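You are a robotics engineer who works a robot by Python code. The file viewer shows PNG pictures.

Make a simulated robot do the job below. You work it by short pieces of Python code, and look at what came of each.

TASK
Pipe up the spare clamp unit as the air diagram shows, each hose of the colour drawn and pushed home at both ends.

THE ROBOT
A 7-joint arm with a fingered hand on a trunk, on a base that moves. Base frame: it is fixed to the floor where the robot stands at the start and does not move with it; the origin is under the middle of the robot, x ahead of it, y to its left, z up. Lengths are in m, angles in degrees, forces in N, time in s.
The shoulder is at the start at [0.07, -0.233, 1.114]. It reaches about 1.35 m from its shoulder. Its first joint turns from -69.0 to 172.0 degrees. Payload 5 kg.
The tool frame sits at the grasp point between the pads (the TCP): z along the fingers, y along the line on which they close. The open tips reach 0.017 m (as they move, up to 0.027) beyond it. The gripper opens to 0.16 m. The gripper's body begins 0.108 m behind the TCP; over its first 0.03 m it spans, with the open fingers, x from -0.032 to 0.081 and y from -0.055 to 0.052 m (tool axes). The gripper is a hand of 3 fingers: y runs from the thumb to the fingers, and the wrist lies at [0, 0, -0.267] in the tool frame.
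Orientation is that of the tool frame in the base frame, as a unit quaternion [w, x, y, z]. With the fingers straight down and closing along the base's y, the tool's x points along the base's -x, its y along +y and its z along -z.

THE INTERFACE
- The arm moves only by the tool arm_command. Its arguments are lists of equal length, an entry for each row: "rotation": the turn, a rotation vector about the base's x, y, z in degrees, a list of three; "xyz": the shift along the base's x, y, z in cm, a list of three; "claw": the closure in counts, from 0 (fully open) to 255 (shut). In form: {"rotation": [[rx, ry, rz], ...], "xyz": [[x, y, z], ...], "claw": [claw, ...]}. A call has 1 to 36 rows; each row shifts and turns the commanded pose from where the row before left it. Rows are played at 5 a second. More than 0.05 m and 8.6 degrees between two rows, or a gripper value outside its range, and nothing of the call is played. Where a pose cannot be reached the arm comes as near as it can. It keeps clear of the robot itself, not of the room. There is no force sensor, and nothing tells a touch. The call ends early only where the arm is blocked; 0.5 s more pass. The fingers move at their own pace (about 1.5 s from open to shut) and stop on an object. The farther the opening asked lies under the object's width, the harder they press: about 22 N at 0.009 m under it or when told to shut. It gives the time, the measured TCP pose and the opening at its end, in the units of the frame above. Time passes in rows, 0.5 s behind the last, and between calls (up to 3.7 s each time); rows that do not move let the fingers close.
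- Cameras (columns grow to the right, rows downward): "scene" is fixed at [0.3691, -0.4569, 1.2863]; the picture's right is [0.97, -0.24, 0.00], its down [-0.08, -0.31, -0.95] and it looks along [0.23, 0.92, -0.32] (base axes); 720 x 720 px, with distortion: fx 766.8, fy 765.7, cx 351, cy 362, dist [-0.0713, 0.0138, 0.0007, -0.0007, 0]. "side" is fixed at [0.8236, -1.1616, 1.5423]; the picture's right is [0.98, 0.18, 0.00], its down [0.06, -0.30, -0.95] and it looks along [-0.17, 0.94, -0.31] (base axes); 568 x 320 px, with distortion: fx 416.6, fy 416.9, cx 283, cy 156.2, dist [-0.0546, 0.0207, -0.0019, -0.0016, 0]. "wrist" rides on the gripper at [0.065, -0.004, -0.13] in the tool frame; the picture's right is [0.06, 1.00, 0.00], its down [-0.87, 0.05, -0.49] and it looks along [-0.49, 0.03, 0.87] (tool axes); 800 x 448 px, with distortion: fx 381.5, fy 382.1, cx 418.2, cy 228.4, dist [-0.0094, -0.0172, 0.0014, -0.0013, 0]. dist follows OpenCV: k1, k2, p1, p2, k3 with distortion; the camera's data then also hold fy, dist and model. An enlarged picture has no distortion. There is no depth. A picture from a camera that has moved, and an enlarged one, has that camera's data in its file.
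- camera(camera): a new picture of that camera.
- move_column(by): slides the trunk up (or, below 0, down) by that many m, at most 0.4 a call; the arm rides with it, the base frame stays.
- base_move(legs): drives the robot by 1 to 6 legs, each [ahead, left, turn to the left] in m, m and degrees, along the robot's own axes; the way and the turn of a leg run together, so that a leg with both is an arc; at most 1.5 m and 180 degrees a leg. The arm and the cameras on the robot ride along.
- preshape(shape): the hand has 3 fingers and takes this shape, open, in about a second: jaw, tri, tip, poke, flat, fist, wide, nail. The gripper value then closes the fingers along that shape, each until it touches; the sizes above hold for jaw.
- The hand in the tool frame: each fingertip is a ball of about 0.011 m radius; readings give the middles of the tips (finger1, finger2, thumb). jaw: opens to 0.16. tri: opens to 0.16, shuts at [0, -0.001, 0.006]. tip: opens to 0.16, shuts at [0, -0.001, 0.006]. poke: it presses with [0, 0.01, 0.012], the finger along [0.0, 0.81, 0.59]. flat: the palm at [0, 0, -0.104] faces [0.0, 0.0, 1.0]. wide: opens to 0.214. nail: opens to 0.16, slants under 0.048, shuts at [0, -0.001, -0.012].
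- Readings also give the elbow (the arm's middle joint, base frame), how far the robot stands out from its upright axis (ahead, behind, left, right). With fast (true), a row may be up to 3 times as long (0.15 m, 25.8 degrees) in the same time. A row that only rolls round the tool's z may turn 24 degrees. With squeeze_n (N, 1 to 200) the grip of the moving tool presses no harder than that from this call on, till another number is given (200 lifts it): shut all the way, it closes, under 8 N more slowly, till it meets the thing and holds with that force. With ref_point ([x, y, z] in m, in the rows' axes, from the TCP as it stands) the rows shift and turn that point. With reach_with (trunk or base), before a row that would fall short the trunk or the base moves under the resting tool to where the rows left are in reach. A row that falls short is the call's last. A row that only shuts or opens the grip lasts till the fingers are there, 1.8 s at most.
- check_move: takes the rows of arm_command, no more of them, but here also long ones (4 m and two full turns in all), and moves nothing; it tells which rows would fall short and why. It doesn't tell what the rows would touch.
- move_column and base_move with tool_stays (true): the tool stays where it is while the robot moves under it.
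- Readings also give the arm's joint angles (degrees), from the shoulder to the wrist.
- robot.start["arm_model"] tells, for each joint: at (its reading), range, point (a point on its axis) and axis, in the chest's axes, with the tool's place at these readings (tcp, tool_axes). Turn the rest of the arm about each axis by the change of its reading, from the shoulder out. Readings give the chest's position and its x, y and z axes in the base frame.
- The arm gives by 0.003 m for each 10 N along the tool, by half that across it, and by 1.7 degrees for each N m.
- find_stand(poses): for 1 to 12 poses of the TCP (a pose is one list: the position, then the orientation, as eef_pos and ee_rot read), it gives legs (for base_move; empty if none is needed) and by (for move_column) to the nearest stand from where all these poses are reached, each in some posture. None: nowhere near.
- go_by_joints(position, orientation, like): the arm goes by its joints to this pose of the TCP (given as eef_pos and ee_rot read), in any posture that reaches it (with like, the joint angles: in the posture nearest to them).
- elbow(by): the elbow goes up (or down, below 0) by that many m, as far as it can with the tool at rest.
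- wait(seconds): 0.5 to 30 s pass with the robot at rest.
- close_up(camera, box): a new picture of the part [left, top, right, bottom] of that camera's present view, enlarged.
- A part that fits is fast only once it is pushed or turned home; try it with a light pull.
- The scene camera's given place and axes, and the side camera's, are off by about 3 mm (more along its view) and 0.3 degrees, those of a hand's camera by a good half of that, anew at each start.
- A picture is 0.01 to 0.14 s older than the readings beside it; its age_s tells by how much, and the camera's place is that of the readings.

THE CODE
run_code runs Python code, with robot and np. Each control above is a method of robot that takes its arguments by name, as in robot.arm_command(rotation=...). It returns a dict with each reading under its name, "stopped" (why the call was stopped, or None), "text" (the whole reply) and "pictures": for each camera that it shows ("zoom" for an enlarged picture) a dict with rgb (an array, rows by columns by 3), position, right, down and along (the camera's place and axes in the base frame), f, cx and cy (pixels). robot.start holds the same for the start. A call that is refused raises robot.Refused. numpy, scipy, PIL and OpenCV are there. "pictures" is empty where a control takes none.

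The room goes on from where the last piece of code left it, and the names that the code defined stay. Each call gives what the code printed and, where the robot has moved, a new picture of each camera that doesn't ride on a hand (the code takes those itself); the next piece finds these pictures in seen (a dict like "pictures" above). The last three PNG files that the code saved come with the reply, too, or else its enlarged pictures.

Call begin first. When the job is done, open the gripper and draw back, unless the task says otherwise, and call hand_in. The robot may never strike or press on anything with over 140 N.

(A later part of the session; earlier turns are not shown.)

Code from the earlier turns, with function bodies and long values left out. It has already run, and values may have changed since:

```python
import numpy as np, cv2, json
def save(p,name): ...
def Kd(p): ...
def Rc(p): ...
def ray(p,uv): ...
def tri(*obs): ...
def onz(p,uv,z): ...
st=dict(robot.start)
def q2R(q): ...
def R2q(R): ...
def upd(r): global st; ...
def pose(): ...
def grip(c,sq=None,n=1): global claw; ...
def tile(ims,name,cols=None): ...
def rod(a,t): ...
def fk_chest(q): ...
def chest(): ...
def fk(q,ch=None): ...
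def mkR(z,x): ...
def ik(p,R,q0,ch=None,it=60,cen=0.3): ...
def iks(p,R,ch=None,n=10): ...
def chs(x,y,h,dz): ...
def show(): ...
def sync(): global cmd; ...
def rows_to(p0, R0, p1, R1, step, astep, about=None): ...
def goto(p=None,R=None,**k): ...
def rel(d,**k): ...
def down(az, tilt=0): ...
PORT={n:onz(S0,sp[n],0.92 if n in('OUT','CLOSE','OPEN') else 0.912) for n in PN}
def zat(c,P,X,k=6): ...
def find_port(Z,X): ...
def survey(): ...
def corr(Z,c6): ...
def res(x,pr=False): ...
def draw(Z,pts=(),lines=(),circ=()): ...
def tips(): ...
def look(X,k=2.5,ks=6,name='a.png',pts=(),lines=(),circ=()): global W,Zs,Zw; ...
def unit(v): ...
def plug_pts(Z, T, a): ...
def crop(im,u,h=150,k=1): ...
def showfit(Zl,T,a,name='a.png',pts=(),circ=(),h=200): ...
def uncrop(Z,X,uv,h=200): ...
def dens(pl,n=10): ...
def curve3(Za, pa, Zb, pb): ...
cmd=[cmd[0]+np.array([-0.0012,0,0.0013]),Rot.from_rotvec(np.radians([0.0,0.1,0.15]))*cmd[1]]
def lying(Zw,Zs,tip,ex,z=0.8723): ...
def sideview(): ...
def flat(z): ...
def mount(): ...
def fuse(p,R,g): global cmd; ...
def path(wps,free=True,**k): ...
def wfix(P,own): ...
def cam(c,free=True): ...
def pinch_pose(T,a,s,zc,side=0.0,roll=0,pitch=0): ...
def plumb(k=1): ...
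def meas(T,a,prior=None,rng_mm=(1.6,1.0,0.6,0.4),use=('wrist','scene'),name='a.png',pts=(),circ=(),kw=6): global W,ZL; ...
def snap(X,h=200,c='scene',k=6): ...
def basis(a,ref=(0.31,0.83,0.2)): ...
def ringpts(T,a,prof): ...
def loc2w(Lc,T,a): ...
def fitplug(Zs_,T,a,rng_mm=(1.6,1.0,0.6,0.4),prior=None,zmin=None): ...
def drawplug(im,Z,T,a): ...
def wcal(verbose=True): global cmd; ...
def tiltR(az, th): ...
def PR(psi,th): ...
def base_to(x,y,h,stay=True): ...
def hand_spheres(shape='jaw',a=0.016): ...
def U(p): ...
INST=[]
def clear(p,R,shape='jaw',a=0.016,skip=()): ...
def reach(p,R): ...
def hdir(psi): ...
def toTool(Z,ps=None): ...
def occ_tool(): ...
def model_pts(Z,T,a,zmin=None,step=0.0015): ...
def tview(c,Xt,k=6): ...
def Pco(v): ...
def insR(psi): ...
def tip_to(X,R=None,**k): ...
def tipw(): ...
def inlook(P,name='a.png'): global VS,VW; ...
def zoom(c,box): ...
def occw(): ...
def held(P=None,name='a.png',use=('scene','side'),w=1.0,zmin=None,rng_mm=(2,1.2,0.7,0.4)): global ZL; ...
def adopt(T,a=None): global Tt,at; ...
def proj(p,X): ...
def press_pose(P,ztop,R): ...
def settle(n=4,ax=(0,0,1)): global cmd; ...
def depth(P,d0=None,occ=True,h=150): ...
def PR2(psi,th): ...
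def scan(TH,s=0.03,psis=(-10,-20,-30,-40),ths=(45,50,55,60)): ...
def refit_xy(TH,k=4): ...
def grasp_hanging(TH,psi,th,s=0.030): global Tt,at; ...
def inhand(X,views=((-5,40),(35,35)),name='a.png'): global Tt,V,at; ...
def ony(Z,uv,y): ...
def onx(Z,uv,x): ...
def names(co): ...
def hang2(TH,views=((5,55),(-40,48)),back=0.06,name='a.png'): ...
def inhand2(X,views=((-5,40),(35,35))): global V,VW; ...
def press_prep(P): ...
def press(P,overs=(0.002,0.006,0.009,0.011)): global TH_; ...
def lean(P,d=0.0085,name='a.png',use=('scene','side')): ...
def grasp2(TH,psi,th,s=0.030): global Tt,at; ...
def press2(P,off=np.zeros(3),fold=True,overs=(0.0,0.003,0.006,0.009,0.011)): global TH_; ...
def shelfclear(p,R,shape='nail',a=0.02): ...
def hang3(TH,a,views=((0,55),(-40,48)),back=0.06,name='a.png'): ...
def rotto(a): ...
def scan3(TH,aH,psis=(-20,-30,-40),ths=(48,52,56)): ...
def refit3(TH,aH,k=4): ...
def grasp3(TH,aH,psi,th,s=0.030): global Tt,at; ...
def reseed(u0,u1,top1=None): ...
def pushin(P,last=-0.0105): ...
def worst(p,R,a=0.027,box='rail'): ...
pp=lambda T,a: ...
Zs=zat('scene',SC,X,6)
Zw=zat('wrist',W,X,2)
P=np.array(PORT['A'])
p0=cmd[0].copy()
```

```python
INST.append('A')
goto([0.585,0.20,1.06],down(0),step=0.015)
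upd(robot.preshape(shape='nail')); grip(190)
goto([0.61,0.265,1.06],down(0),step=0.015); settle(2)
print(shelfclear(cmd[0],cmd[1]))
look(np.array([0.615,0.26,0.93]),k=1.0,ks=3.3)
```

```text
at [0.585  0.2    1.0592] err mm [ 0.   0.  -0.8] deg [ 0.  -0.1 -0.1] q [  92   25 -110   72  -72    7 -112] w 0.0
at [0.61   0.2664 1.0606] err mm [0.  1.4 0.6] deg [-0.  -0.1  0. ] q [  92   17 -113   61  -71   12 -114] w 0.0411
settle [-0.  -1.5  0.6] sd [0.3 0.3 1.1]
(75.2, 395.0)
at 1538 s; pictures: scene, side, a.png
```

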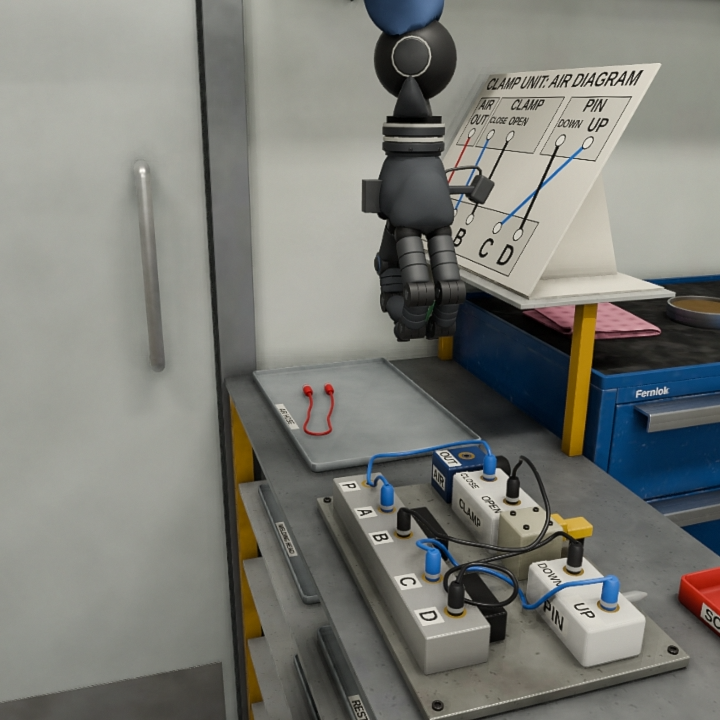

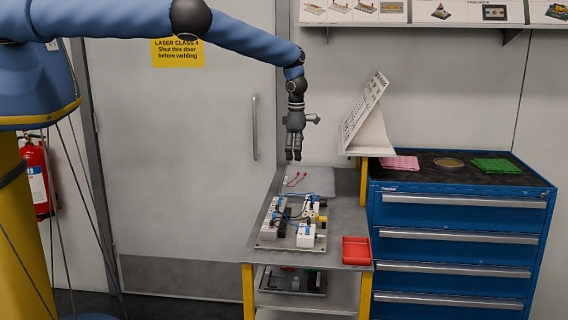

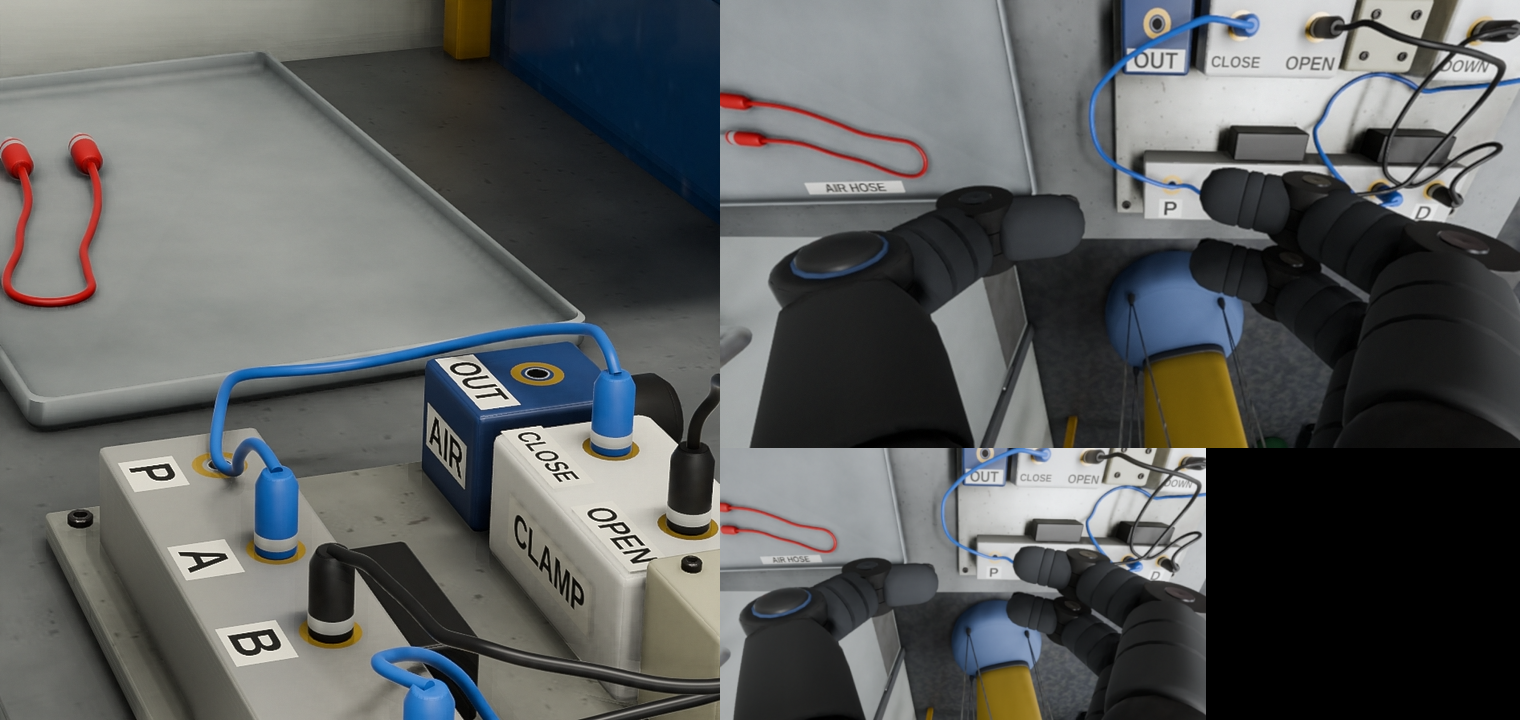

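```python
pw=[(1243,23),(1215,19),(1190,25),(1165,38),(1140,52),(1118,67),(1101,88),(1092,112),(1094,140),(1107,160),(1130,174),(1155,184),(1178,187),(1198,192)]
pw=[(u-720,v) for u,v in pw]
ps=[(613,368),(606,345),(590,330),(555,327),(510,332),(460,344),(410,355),(350,364),(290,370),(240,374),(225,386),(218,420),(216,455),(226,473),(238,467),(243,448),(254,441),(270,458)]
C3=curve3(Zw,pw,Zs,ps); print(np.round(C3[::3],4))
```

```text
[[0.6809 0.2077 0.9472 0.0147]
 [0.6823 0.2189 0.9478 0.0303]
 [0.6809 0.2295 0.9469 0.1634]
 [0.6776 0.2392 0.9433 0.158 ]
 [0.6727 0.2483 0.9391 0.0012]
 [0.6671 0.2576 0.9343 0.1512]
 [0.661  0.2676 0.9281 0.1324]
 [0.6539 0.2779 0.9212 0.1137]
 [0.6445 0.2876 0.9149 0.1224]
 [0.6334 0.2954 0.9104 0.2037]
 [0.6199 0.301  0.9069 0.0197]
 [0.6057 0.3025 0.9065 0.0308]
 [0.5926 0.2987 0.91   0.1165]
 [0.5812 0.29   0.9124 0.0399]
 [0.5743 0.2773 0.9157 0.003 ]
 [0.5688 0.2633 0.9174 0.0134]
 [0.5642 0.2487 0.9171 0.0314]
 [0.5603 0.2326 0.9108 0.0261]
 [0.5608 0.2178 0.9163 0.1247]]
at 1538 s; pictures: none, as the robot has not moved
```

```python
G=np.array([0.615,0.3015,0.8985]); R=down(-5)
print(clear(G,R,'nail',a=0.02),shelfclear(G,R),reach(G,R))
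grip(222)
goto(G+[0,0,0.05],R,step=0.012); goto(G+[0,0,0.025],R,step=0.006); settle(2)
look(G+[0,0,0.008],k=2.5,ks=6,pts=[G+[0,0,0.008]]); print(st['fingertips'])
```

```text
{'air': np.float64(2.6), 'manifold': np.float64(2.7), 'clamp': np.float64(20.2)} (64.5, 357.8) True
at [0.6149 0.3014 0.9488] err mm [-0.1 -0.1  0.3] deg [-0.2  0.1 -0. ] q [  84    9 -115   47  -66   12 -113] w 0.0219
at [0.6163 0.3024 0.9267] err mm [1.3 0.9 3.2] deg [-0.2  0.1 -0. ] q [  82    8 -115   45  -65   12 -114] w 0.0219
settle [-0.8  0.2  0.7] sd [0.5 0.2 1.5]
[[0.0153, 0.021, -0.0122], [-0.0151, 0.0208, -0.0114], [-0.0007, -0.0227, -0.0133]]
at 1546 s; pictures: scene, side, a.png
```

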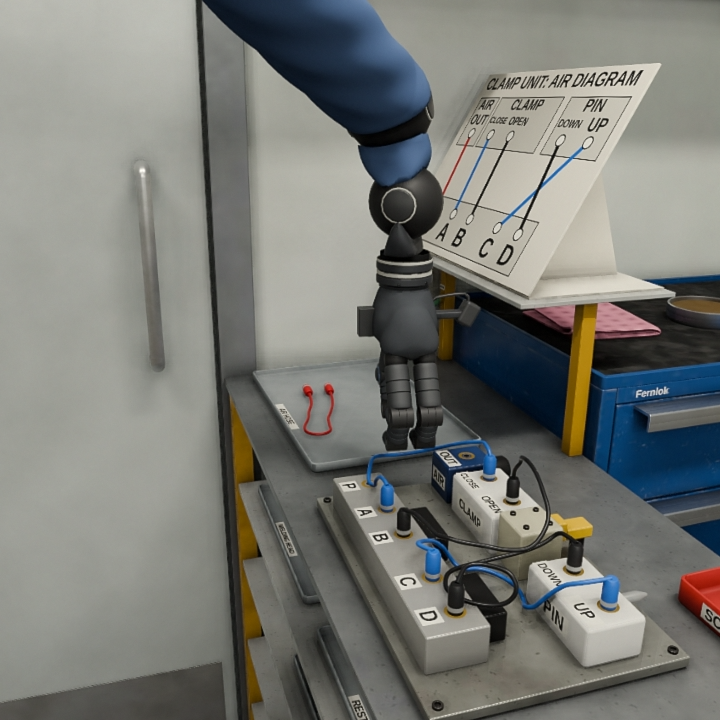

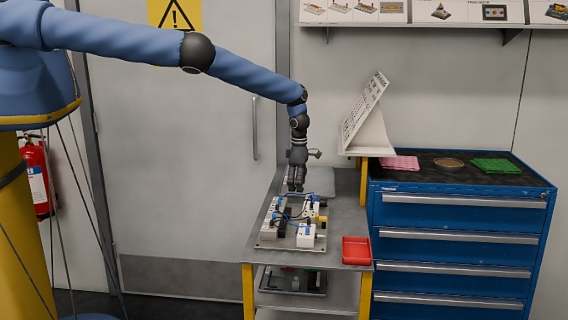

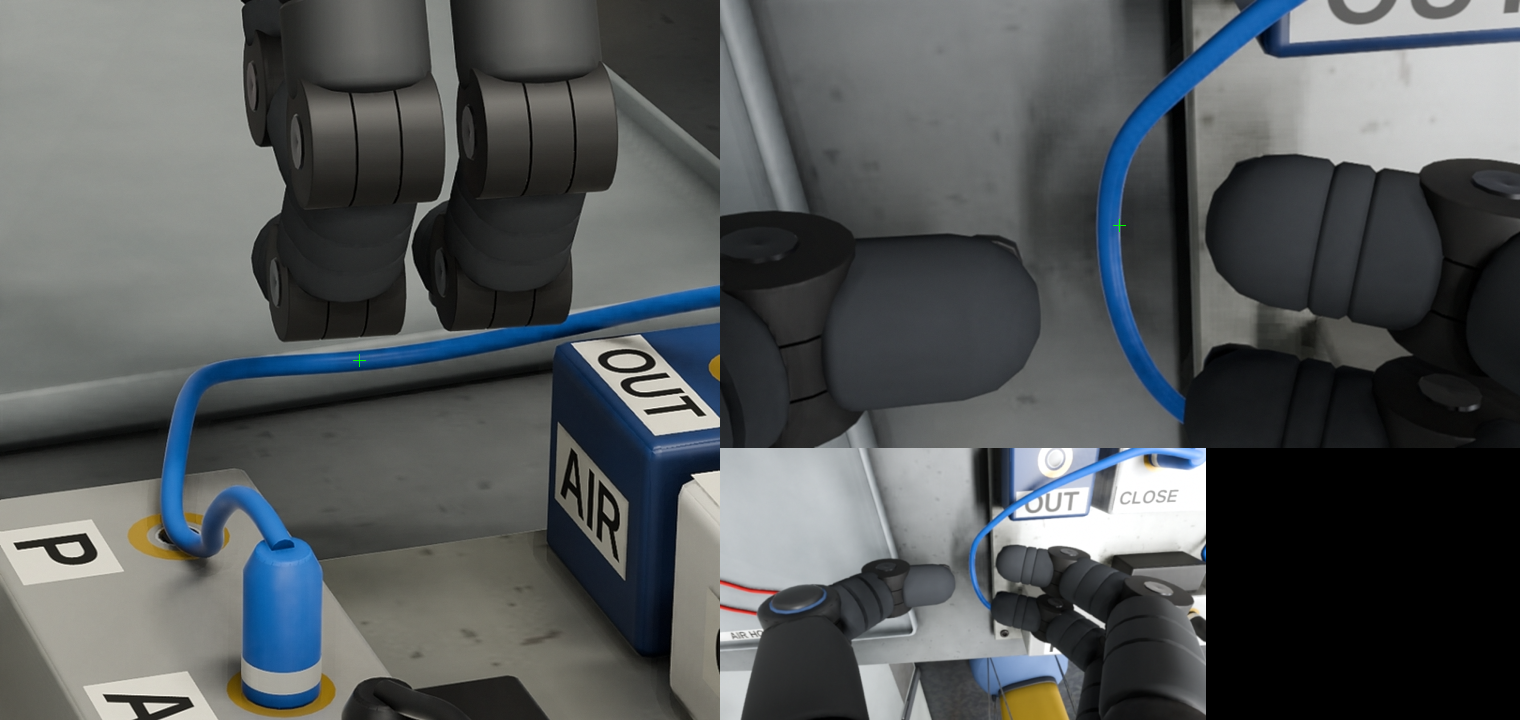

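```python
goto(G+[0,0,0.0005],R,step=0.005,free=False); grip(255,sq=3,n=3); print(st['fingertips'])
cen=np.array([0.618,0.197,0.937])
def arc(th,r): return cen+np.array([0,np.cos(np.radians(th))*r,np.sin(np.radians(th))*r])
path([(arc(-10,0.104),None),(arc(10,0.10),None),(arc(30,0.098),None),(arc(50,0.098),None)],step=0.008)
look(np.array([0.615,0.24,0.96]),k=1.0,ks=3.3)
```

```text
at [0.6154 0.301  0.8976] err mm [ 0.4 -0.5 -1.4] deg [ 0.2  0.2 -0. ] q [  80    8 -116   42  -63   12 -115] w 0.0219
[[0.0152, 0.0067, -0.0119], [-0.0142, 0.0066, -0.0112], [0.0004, -0.0113, -0.0117]]
at [0.6167 0.26   1.0103] err mm [-1.3  0.  -1.8] deg [ 0.2  0.1 -0. ] q [  89   16 -113   58  -69   11 -111] w 0.0001
at 1554 s; pictures: scene, side, a.png
```

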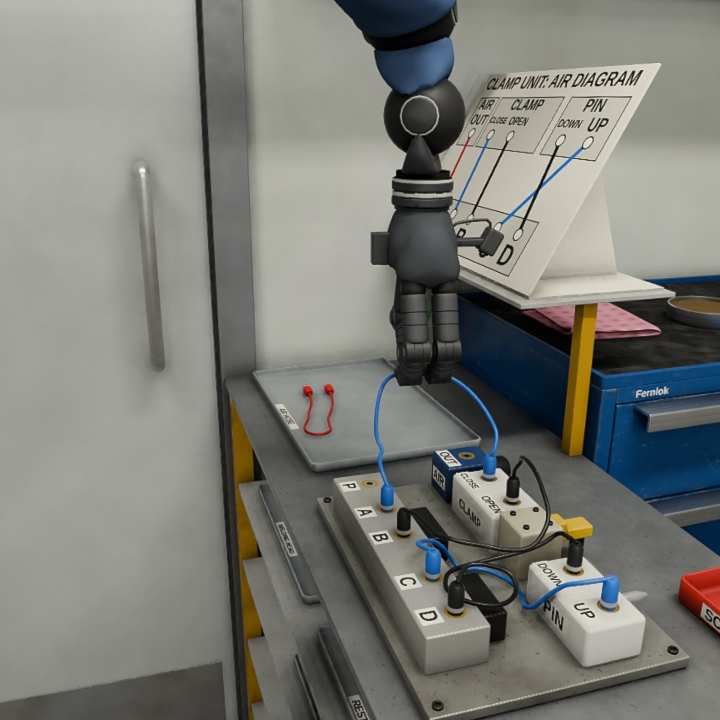

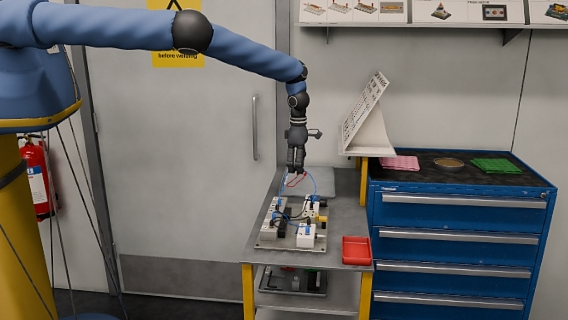

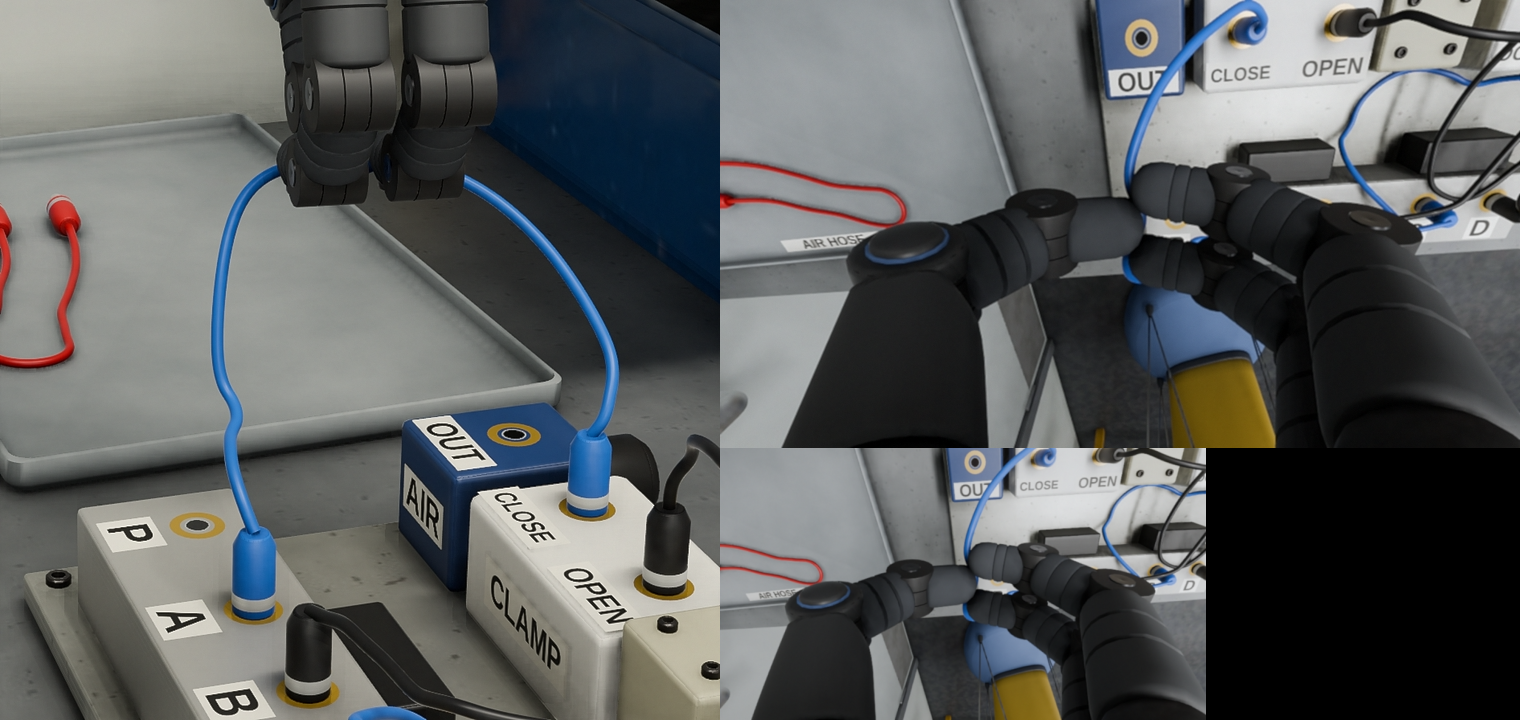

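```python
cen=np.array([0.622,0.193,0.937])
path([(arc(70,0.100),down(0)),(arc(90,0.102),down(5)),(arc(110,0.103),down(10)),(arc(130,0.104),None),(arc(150,0.104)+[0.004,0,0],None),(arc(165,0.104)+[0.006,0,0],None)],step=0.008)
look(np.array([0.625,0.15,0.95]),k=1.0,ks=3.0)
```

```text
at [0.6285 0.0937 0.9657] err mm [0.5 1.2 1.8] deg [ 0.1  0.1 -0. ] q [  89   30 -118   67  -63    9 -130] w 0.0001
at 1560 s; pictures: scene, side, a.png
```

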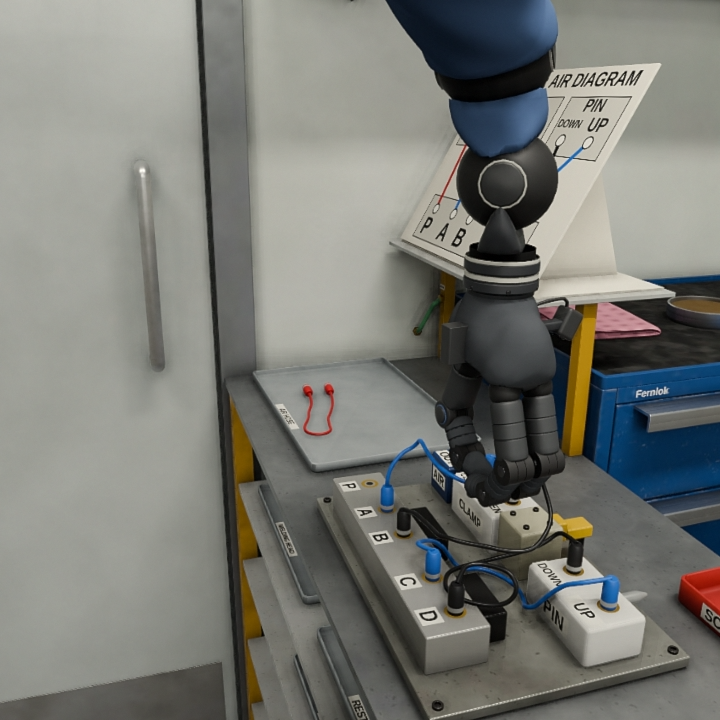

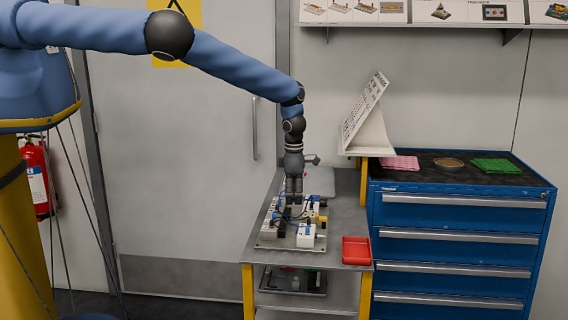

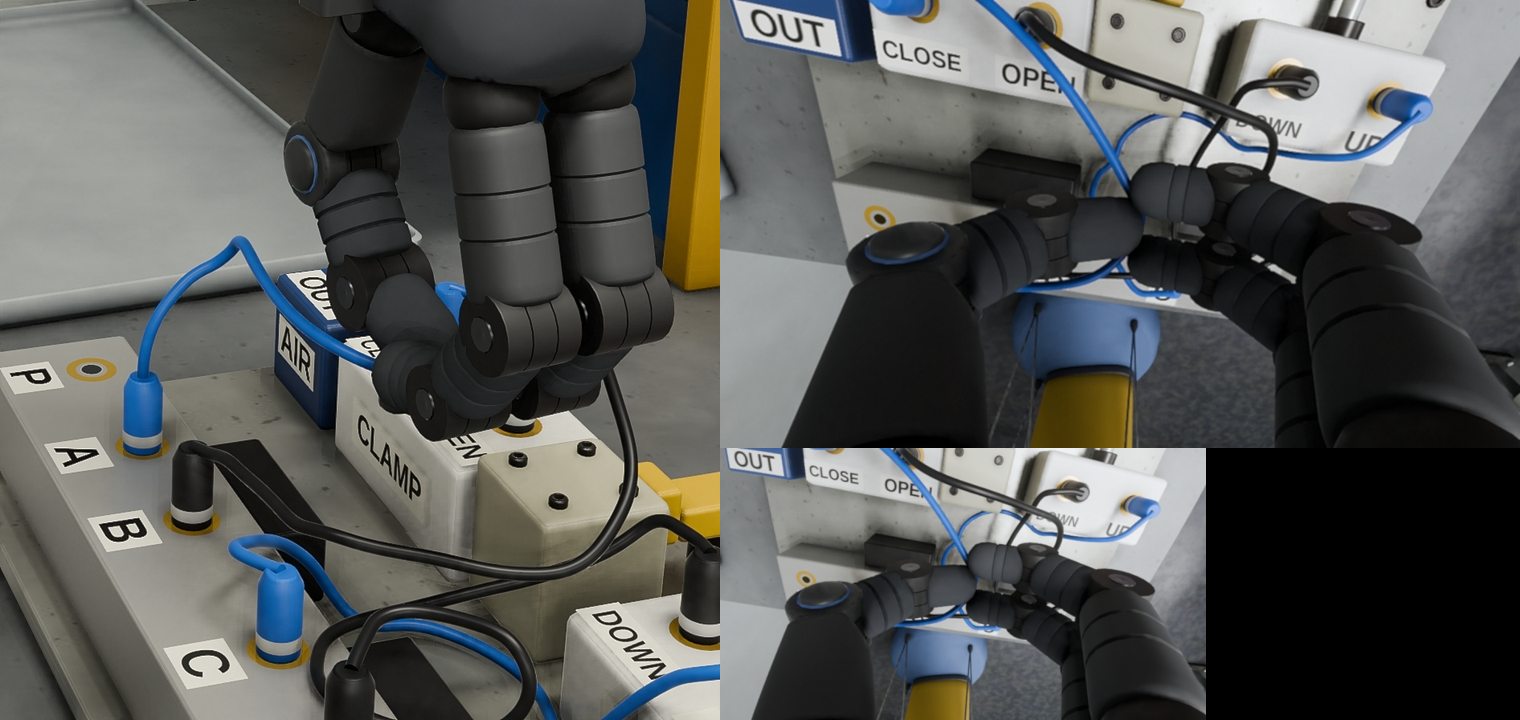

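```python
goto([0.627,0.086,0.945],step=0.006); upd(robot.wait(seconds=2))
for c in (245,235,222): grip(c)
rel([0,0,0.025],step=0.005); rel([0,0,0.08],step=0.012)
goto([0.60,0.17,1.08],down(0),step=0.015)
look(np.array([0.625,0.16,0.95]),k=1.0,ks=3.0)
```

```text
at [0.6277 0.0863 0.9455] err mm [0.7 0.3 0.5] deg [0.  0.1 0. ] q [  87   30 -118   67  -62    9 -131] w 0.0001
at [0.6261 0.086  0.97  ] err mm [-1.1 -0.1 -0.2] deg [0. 0. 0.] q [  89   30 -117   68  -63    9 -130] w 0.02
at [0.6278 0.0856 1.0492] err mm [ 1.  -0.5 -0.9] deg [0. 0. 0.] q [  94   32 -116   72  -68   10 -129] w 0.02
at [0.5999 0.1688 1.0796] err mm [-0.1 -1.2 -0.4] deg [-0.3  0.1 -0.1] q [  94   27 -112   73  -72    9 -114] w 0.02
at 1571 s; pictures: scene, side, a.png
```

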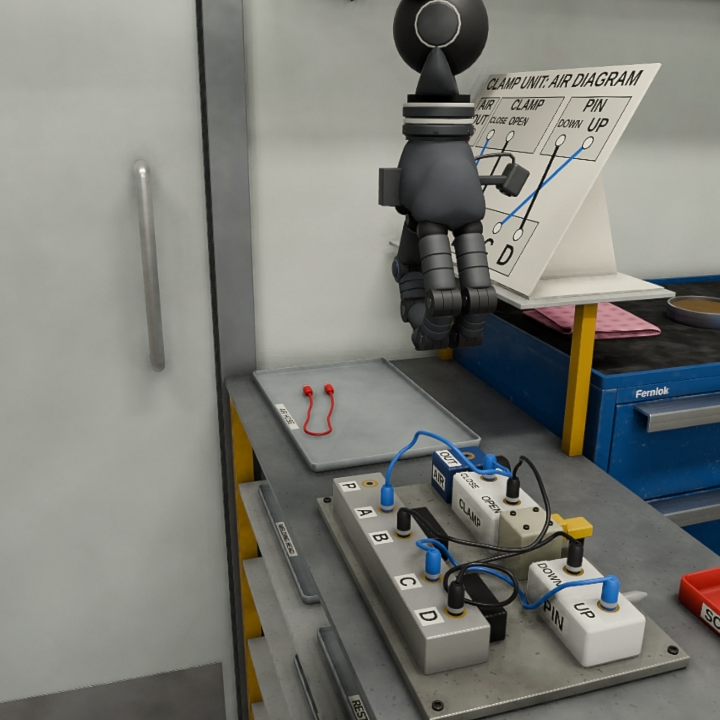

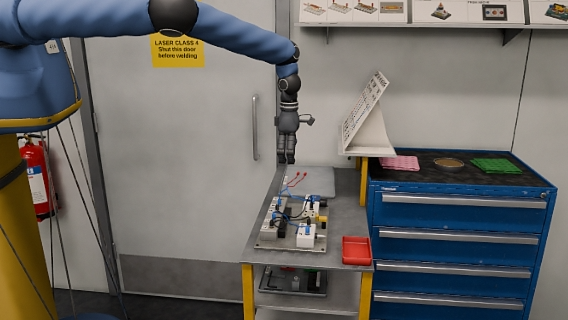

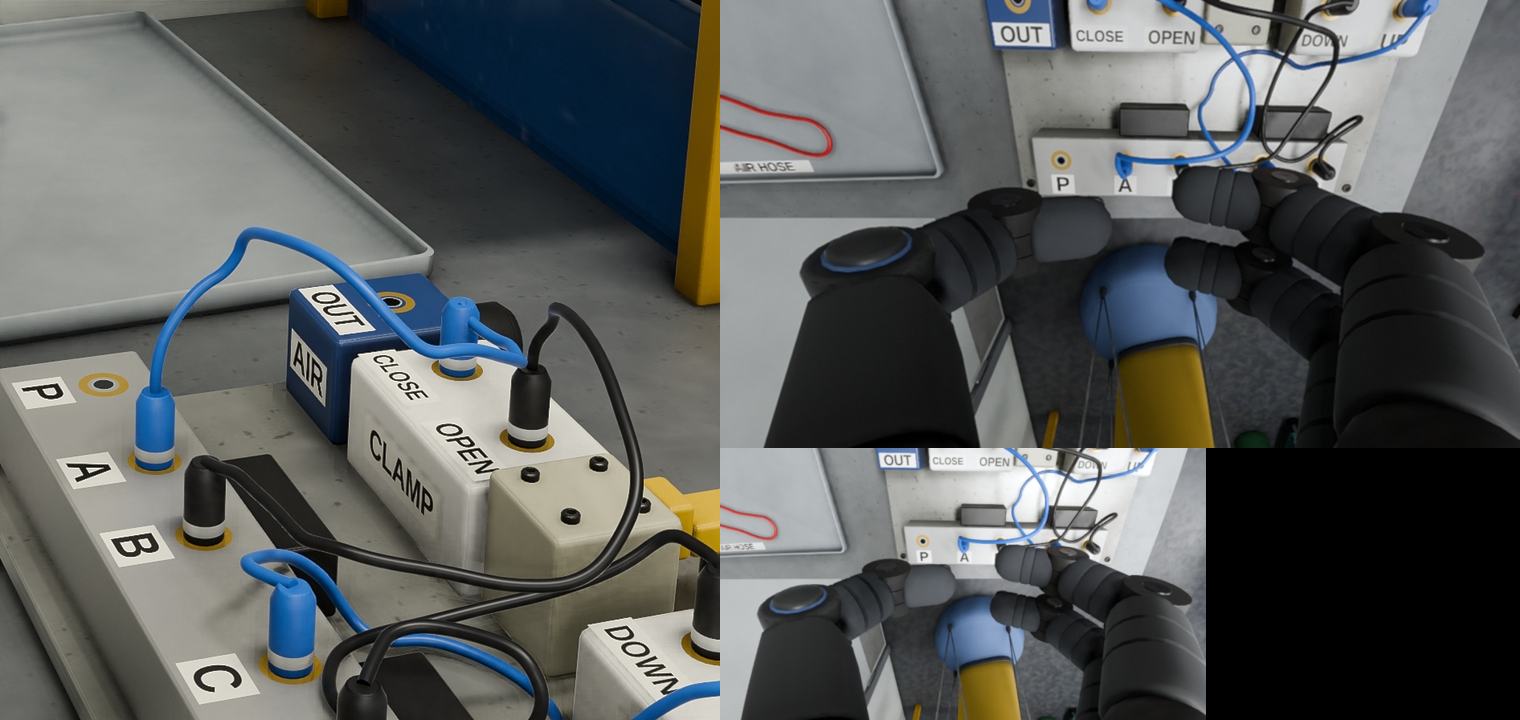

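```python
goto([0.63,0.19,1.08],down(0),step=0.015)
Pc=np.array(PORT['CLOSE']); look(Pc+[0,0,0.02],k=3,ks=6)
for n in ('A','CLOSE'): depth(np.array(PORT[n]))
```

```text
at [0.6316 0.1908 1.0804] err mm [1.6 0.8 0.4] deg [ 0.2 -0.2 -0.1] q [  96   23 -116   67  -70   14 -116] w 0.02
depth 13.7 (score 13.9)
depth 13.6 (score 12.3)
at 1572 s; pictures: scene, side, a.png
```

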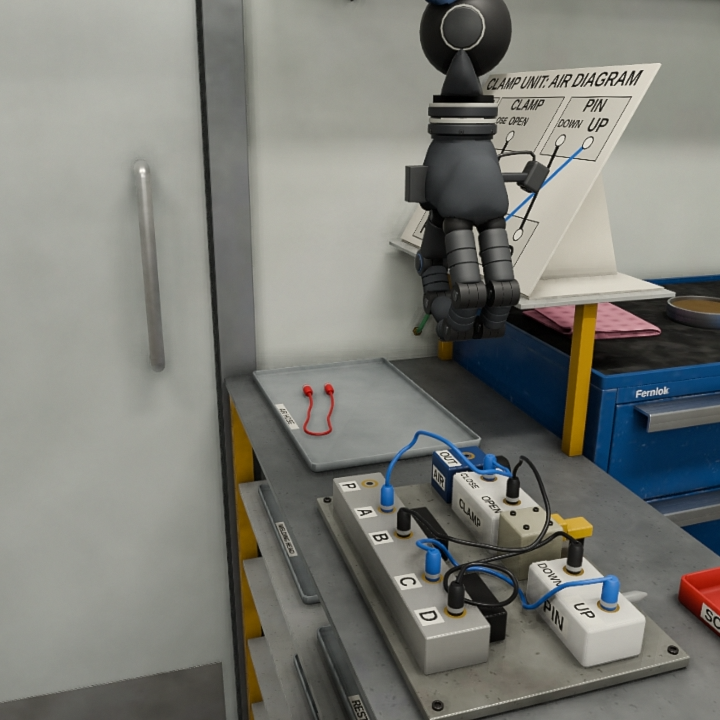

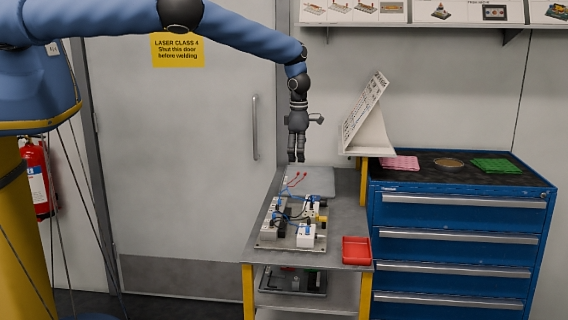

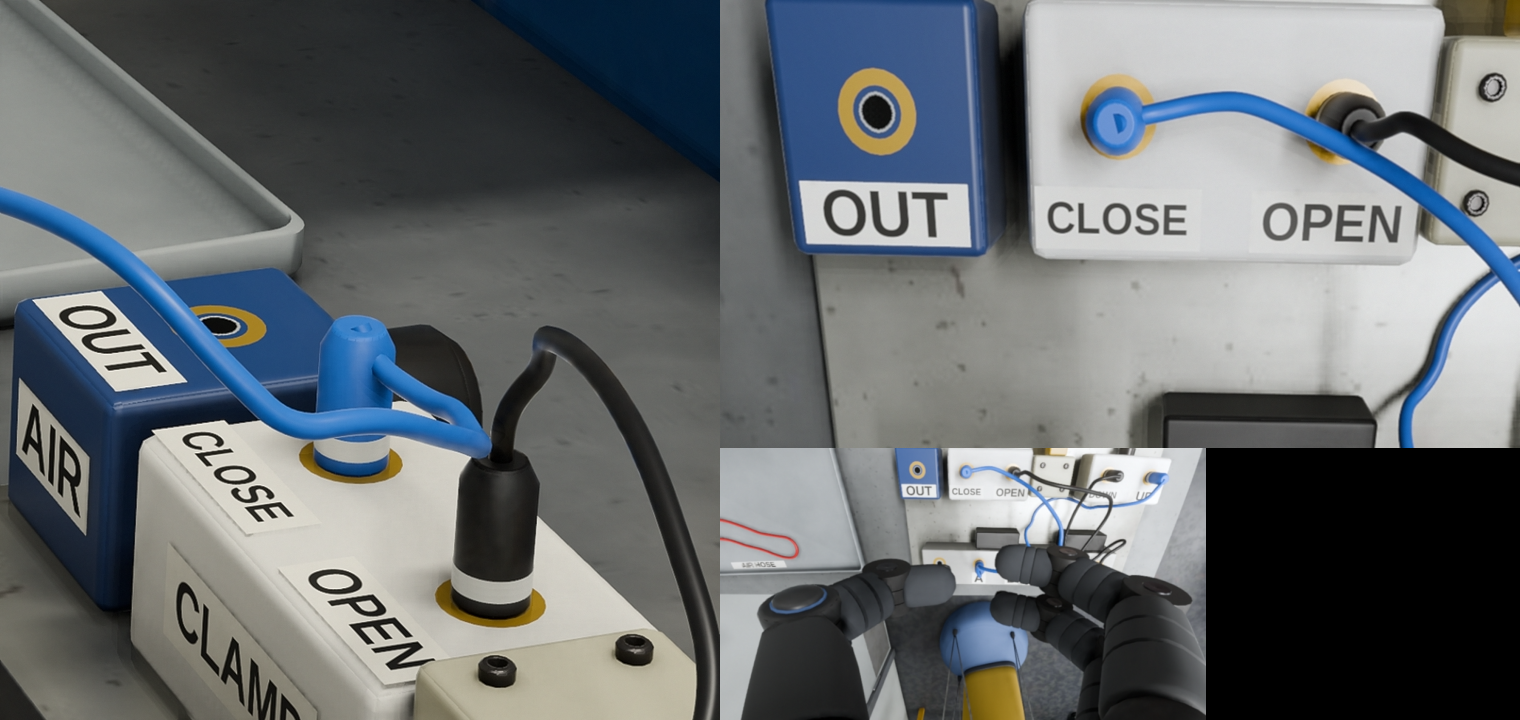

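```python
goto([0.56,0.32,1.07],down(0),step=0.015)
base_to(-0.2,0.22,20)
for az in (-90,-60,60,90):
    print(az,reach(np.array([0.58,0.56,0.866]),down(az)),reach(np.array([0.58,0.56,1.05]),down(az)))
```

```text
at [0.5593 0.3199 1.0701] err mm [-0.7 -0.1  0.1] deg [ 0.2 -0.5 -0. ] q [  94   15 -113   67  -71   11 -106] w 0.02
base [-0.2, 0.221, 19.8] tool err [-1.  -0.4 -0. ] q [  96.   34. -112.  102.  -71.    1.  -92.] elbow [0.4952, -0.079, 1.5737]
-90 True True
-60 True True
60 True True
90 True True
at 1579 s; pictures: scene, side
```

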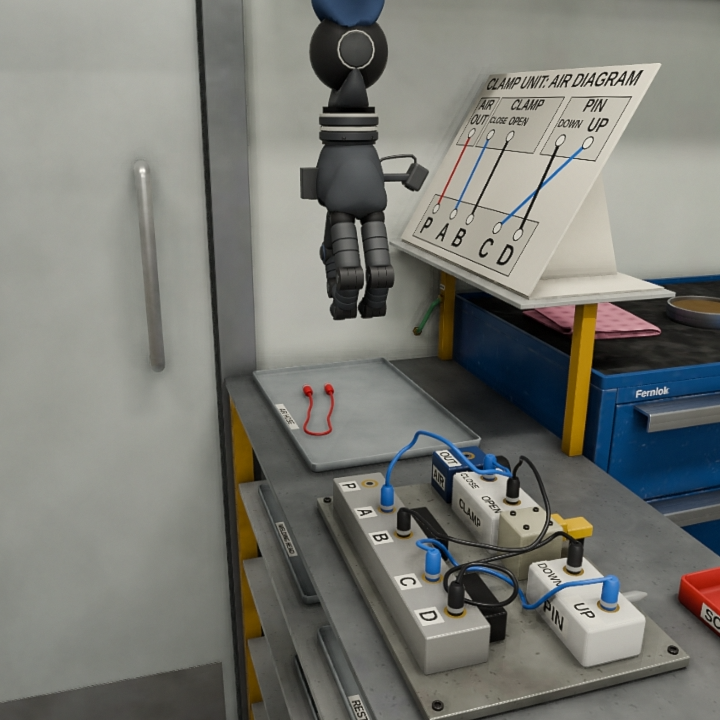

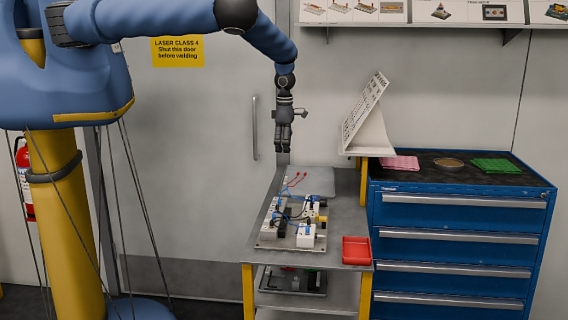

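```python
goto([0.57,0.42,1.0],down(45),step=0.015,astep=5); goto([0.585,0.56,0.96],down(85),step=0.015,astep=5); settle(2)
look(np.array([0.58,0.56,0.868]),k=1.2,ks=6)
```

```text
at [0.57   0.4199 0.9986] err mm [ 0.  -0.1 -1.4] deg [-0.3  0.2 -0.3] q [  93   22 -116   90  -65    2 -136] w 0.02
at [0.5853 0.5604 0.9599] err mm [ 0.3  0.4 -0.1] deg [-0.1  0.1  0.2] q [  94    3 -128   73  -54   14 -173] w 0.02
settle [-0.4 -1.1 -0.4] sd [0.2 0.7 0.3]
at 1586 s; pictures: scene, side, a.png
```

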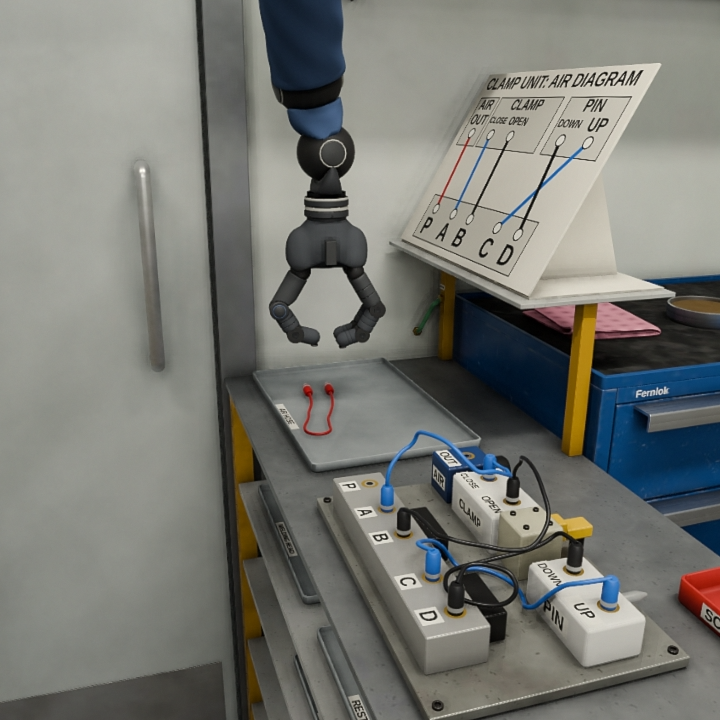

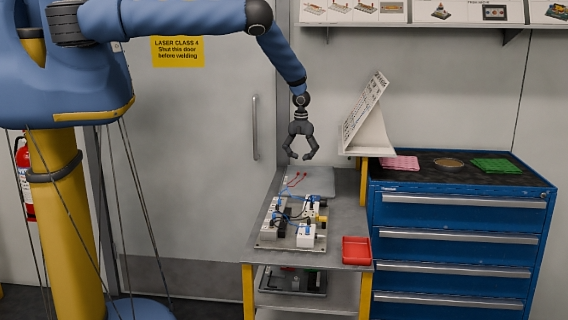

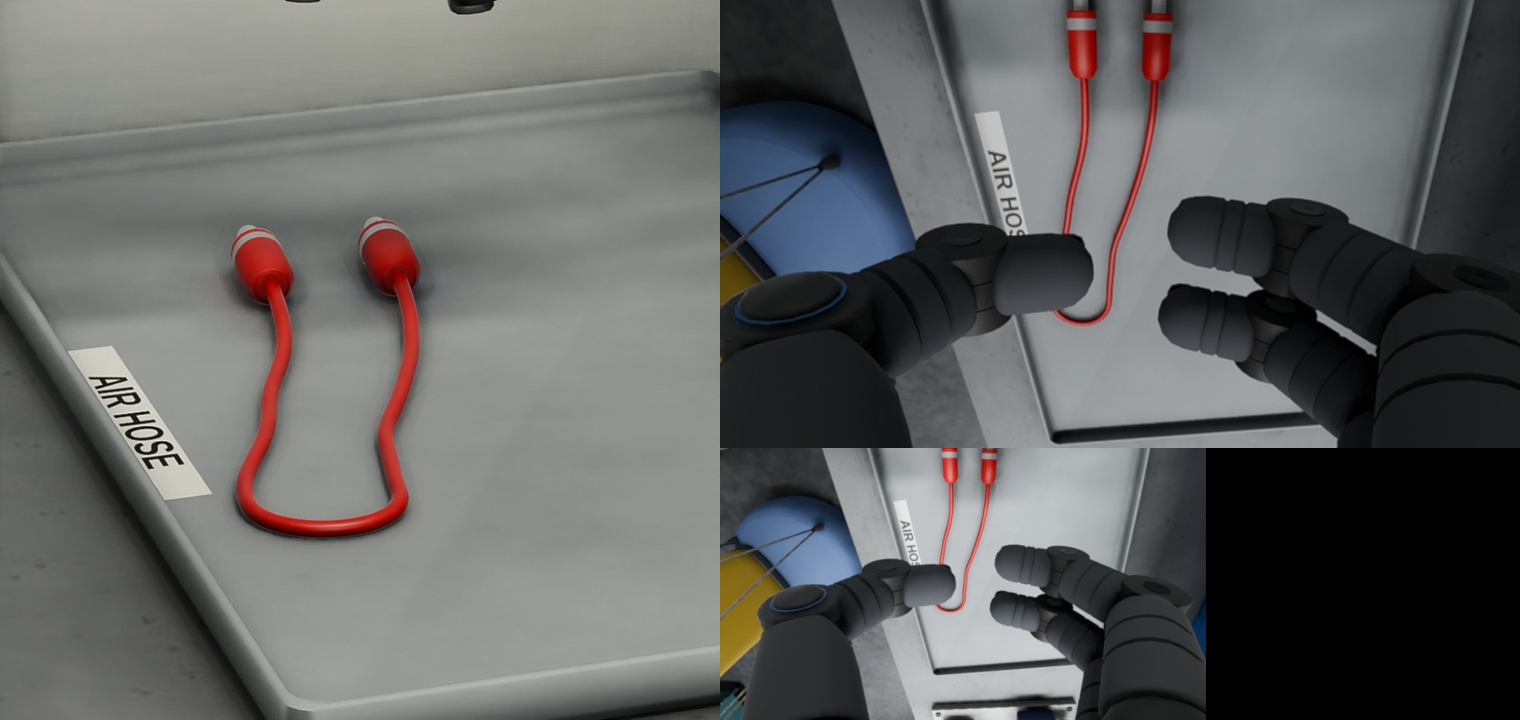

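```python
pw=[(1155,82),(1154,105),(1149,135),(1139,170),(1126,205),(1115,240),(1111,275),(1109,305),(1100,319)]
pw=[(u-720,v) for u,v in pw]
ps=[(399,280),(408,305),(412,335),(408,368),(398,400),(386,432),(389,462),(398,490),(394,512),(375,523)]
C3=curve3(Zw,pw,Zs,ps); print(np.round(C3[::2],4))
print([np.round(onz(Zw,p,0.868),4) for p in pw])
print([np.round(onz(Zw,(u-720,v),0.868),4) for u,v in [(1085,82),(1085,135),(1074,185),(1068,230)]])
```

```text
[[0.5997 0.5989 0.848  0.8318]
 [0.5989 0.5927 0.8506 0.2725]
 [0.5979 0.5864 0.8532 0.0379]
 [0.5966 0.5802 0.8558 0.1277]
 [0.5952 0.5739 0.8584 0.0257]
 [0.5933 0.5673 0.8595 0.0204]
 [0.5912 0.5605 0.8601 0.0228]
 [0.5887 0.5535 0.8604 0.0577]
 [0.5859 0.5464 0.8604 0.0041]
 [0.583  0.539  0.8605 0.0155]
 [0.5803 0.5311 0.8601 0.0995]
 [0.5782 0.5237 0.8617 0.5417]
 [0.5764 0.5164 0.8642 0.7985]
 [0.5749 0.509  0.8669 0.7305]
 [0.5738 0.5012 0.8691 0.3362]
 [0.5731 0.4916 0.8689 0.0348]
 [0.5722 0.4805 0.8669 0.2676]
 [0.5684 0.4709 0.8659 0.037 ]]
[array([0.5979, 0.601 , 0.868 ]), array([0.5975, 0.591 , 0.868 ]), array([0.5951, 0.5772, 0.868 ]), array([0.5901, 0.56  , 0.868 ]), array([0.583 , 0.5414, 0.868 ]), array([0.5764, 0.5211, 0.868 ]), array([0.5733, 0.499 , 0.868 ]), array([0.5713, 0.4784, 0.868 ]), array([0.5653, 0.4683, 0.868 ])]
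[array([0.5654, 0.6017, 0.868 ]), array([0.5638, 0.5779, 0.868 ]), array([0.5563, 0.5528, 0.868 ]), array([0.551 , 0.5277, 0.868 ])]
at 1586 s; pictures: none, as the robot has not moved
```

```python
G=np.array([0.5902,0.560,0.8658]); R=down(71)
grip(229)
goto(G+[0,0,0.03],R,step=0.012); goto(G+[0,0,0.010],R,step=0.006); settle(3)
look(G+[0,0,0.002],k=2.5,ks=6,pts=[G+[0,0,0.002]]); print(st['fingertips'])
```

```text
at [0.5901 0.5596 0.8951] err mm [-0.1 -0.4 -0.7] deg [ 0.   0.2 -0.2] q [  88    2 -128   67  -54   12 -162] w 0.0164
at [0.5904 0.56   0.8775] err mm [0.2 0.  1.7] deg [ 0.   0.  -0.1] q [  87    2 -128   65  -53   12 -162] w 0.0164
settle [ 0.3 -0.3  0.1] sd [1.  0.3 0.6]
[[0.0146, 0.0183, -0.012], [-0.0145, 0.0189, -0.0121], [-0.0002, -0.0192, -0.0128]]
at 1591 s; pictures: scene, side, a.png
```

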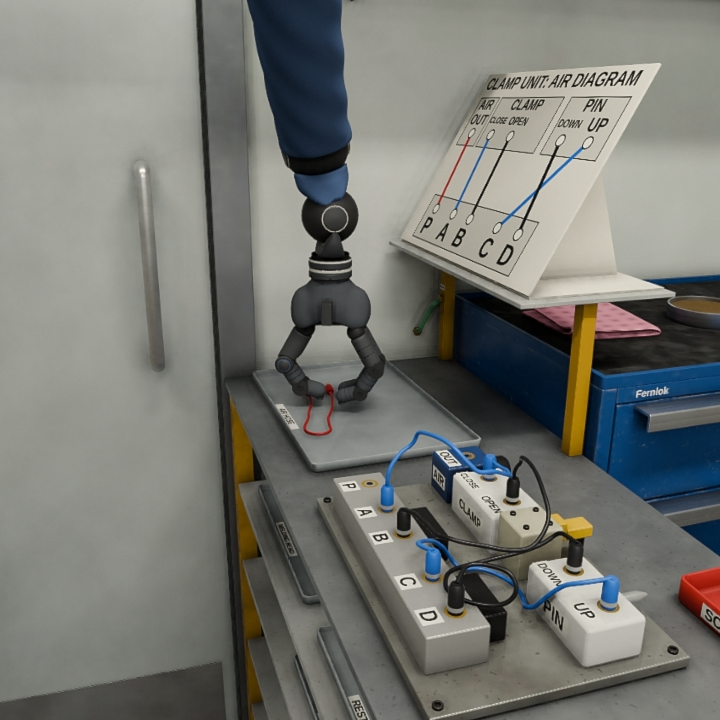

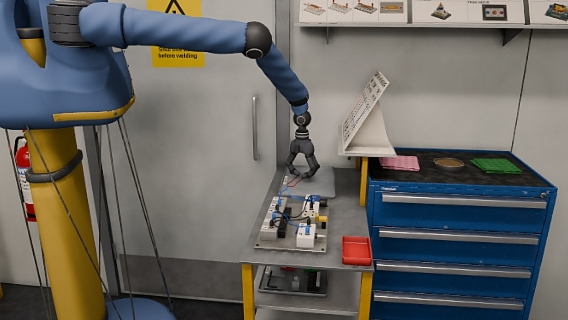

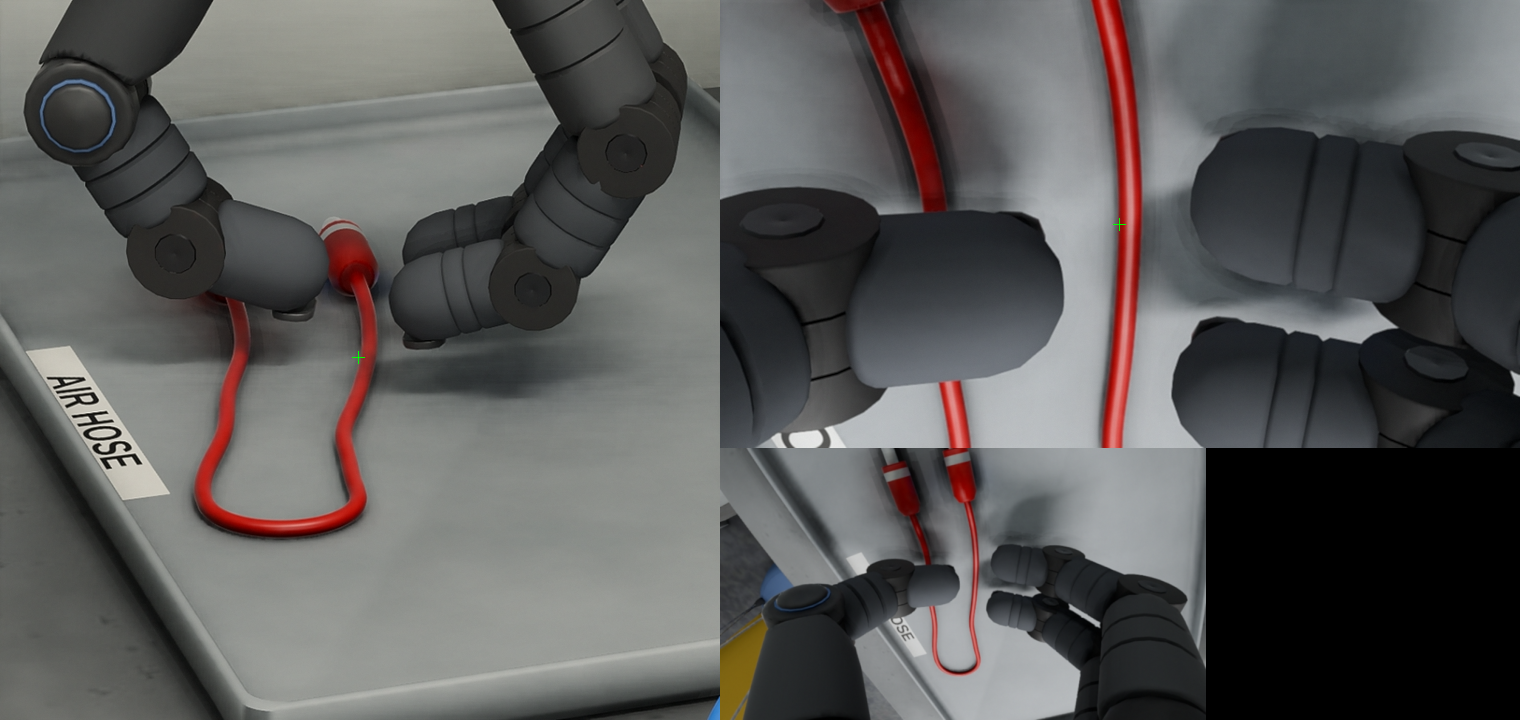

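```python
G=G+np.array([0.0015,-0.0005,0])
goto(G+[0,0,0.003],R,step=0.004,free=False); goto(G+[0,0,-0.0007],R,step=0.002,free=False)
grip(255,sq=4,n=3); print(st['fingertips'])
look(G+[0,0,0.002],k=2.5,ks=6,name='b.png')
goto(G+[0,0,0.02],R,step=0.005); print(st['fingertips'])
look(G+[0,0,0.02],k=2.5,ks=6)
```

```text
at [0.591  0.5595 0.8688] err mm [-0.7 -0.   0. ] deg [-0.   0.  -0.1] q [  86    2 -129   65  -52   12 -163] w 0.0164
at [0.5921 0.5596 0.8656] err mm [0.4 0.1 0.5] deg [ 0.2 -0.  -0.1] q [  86    1 -129   64  -52   12 -163] w 0.0164
[[0.0146, 0.0052, -0.0109], [-0.0151, 0.0058, -0.0114], [0.0003, -0.01, -0.0125]]
at [0.5916 0.5608 0.8863] err mm [-0.1  1.3  0.5] deg [ 0.1 -0.1 -0.1] q [  88    2 -128   66  -53   12 -162] w 0.0
[[0.0156, 0.0029, -0.012], [-0.0149, 0.004, -0.0119], [0.0002, -0.0078, -0.0138]]
at 1597 s; pictures: scene, side, b.png, a.png
```

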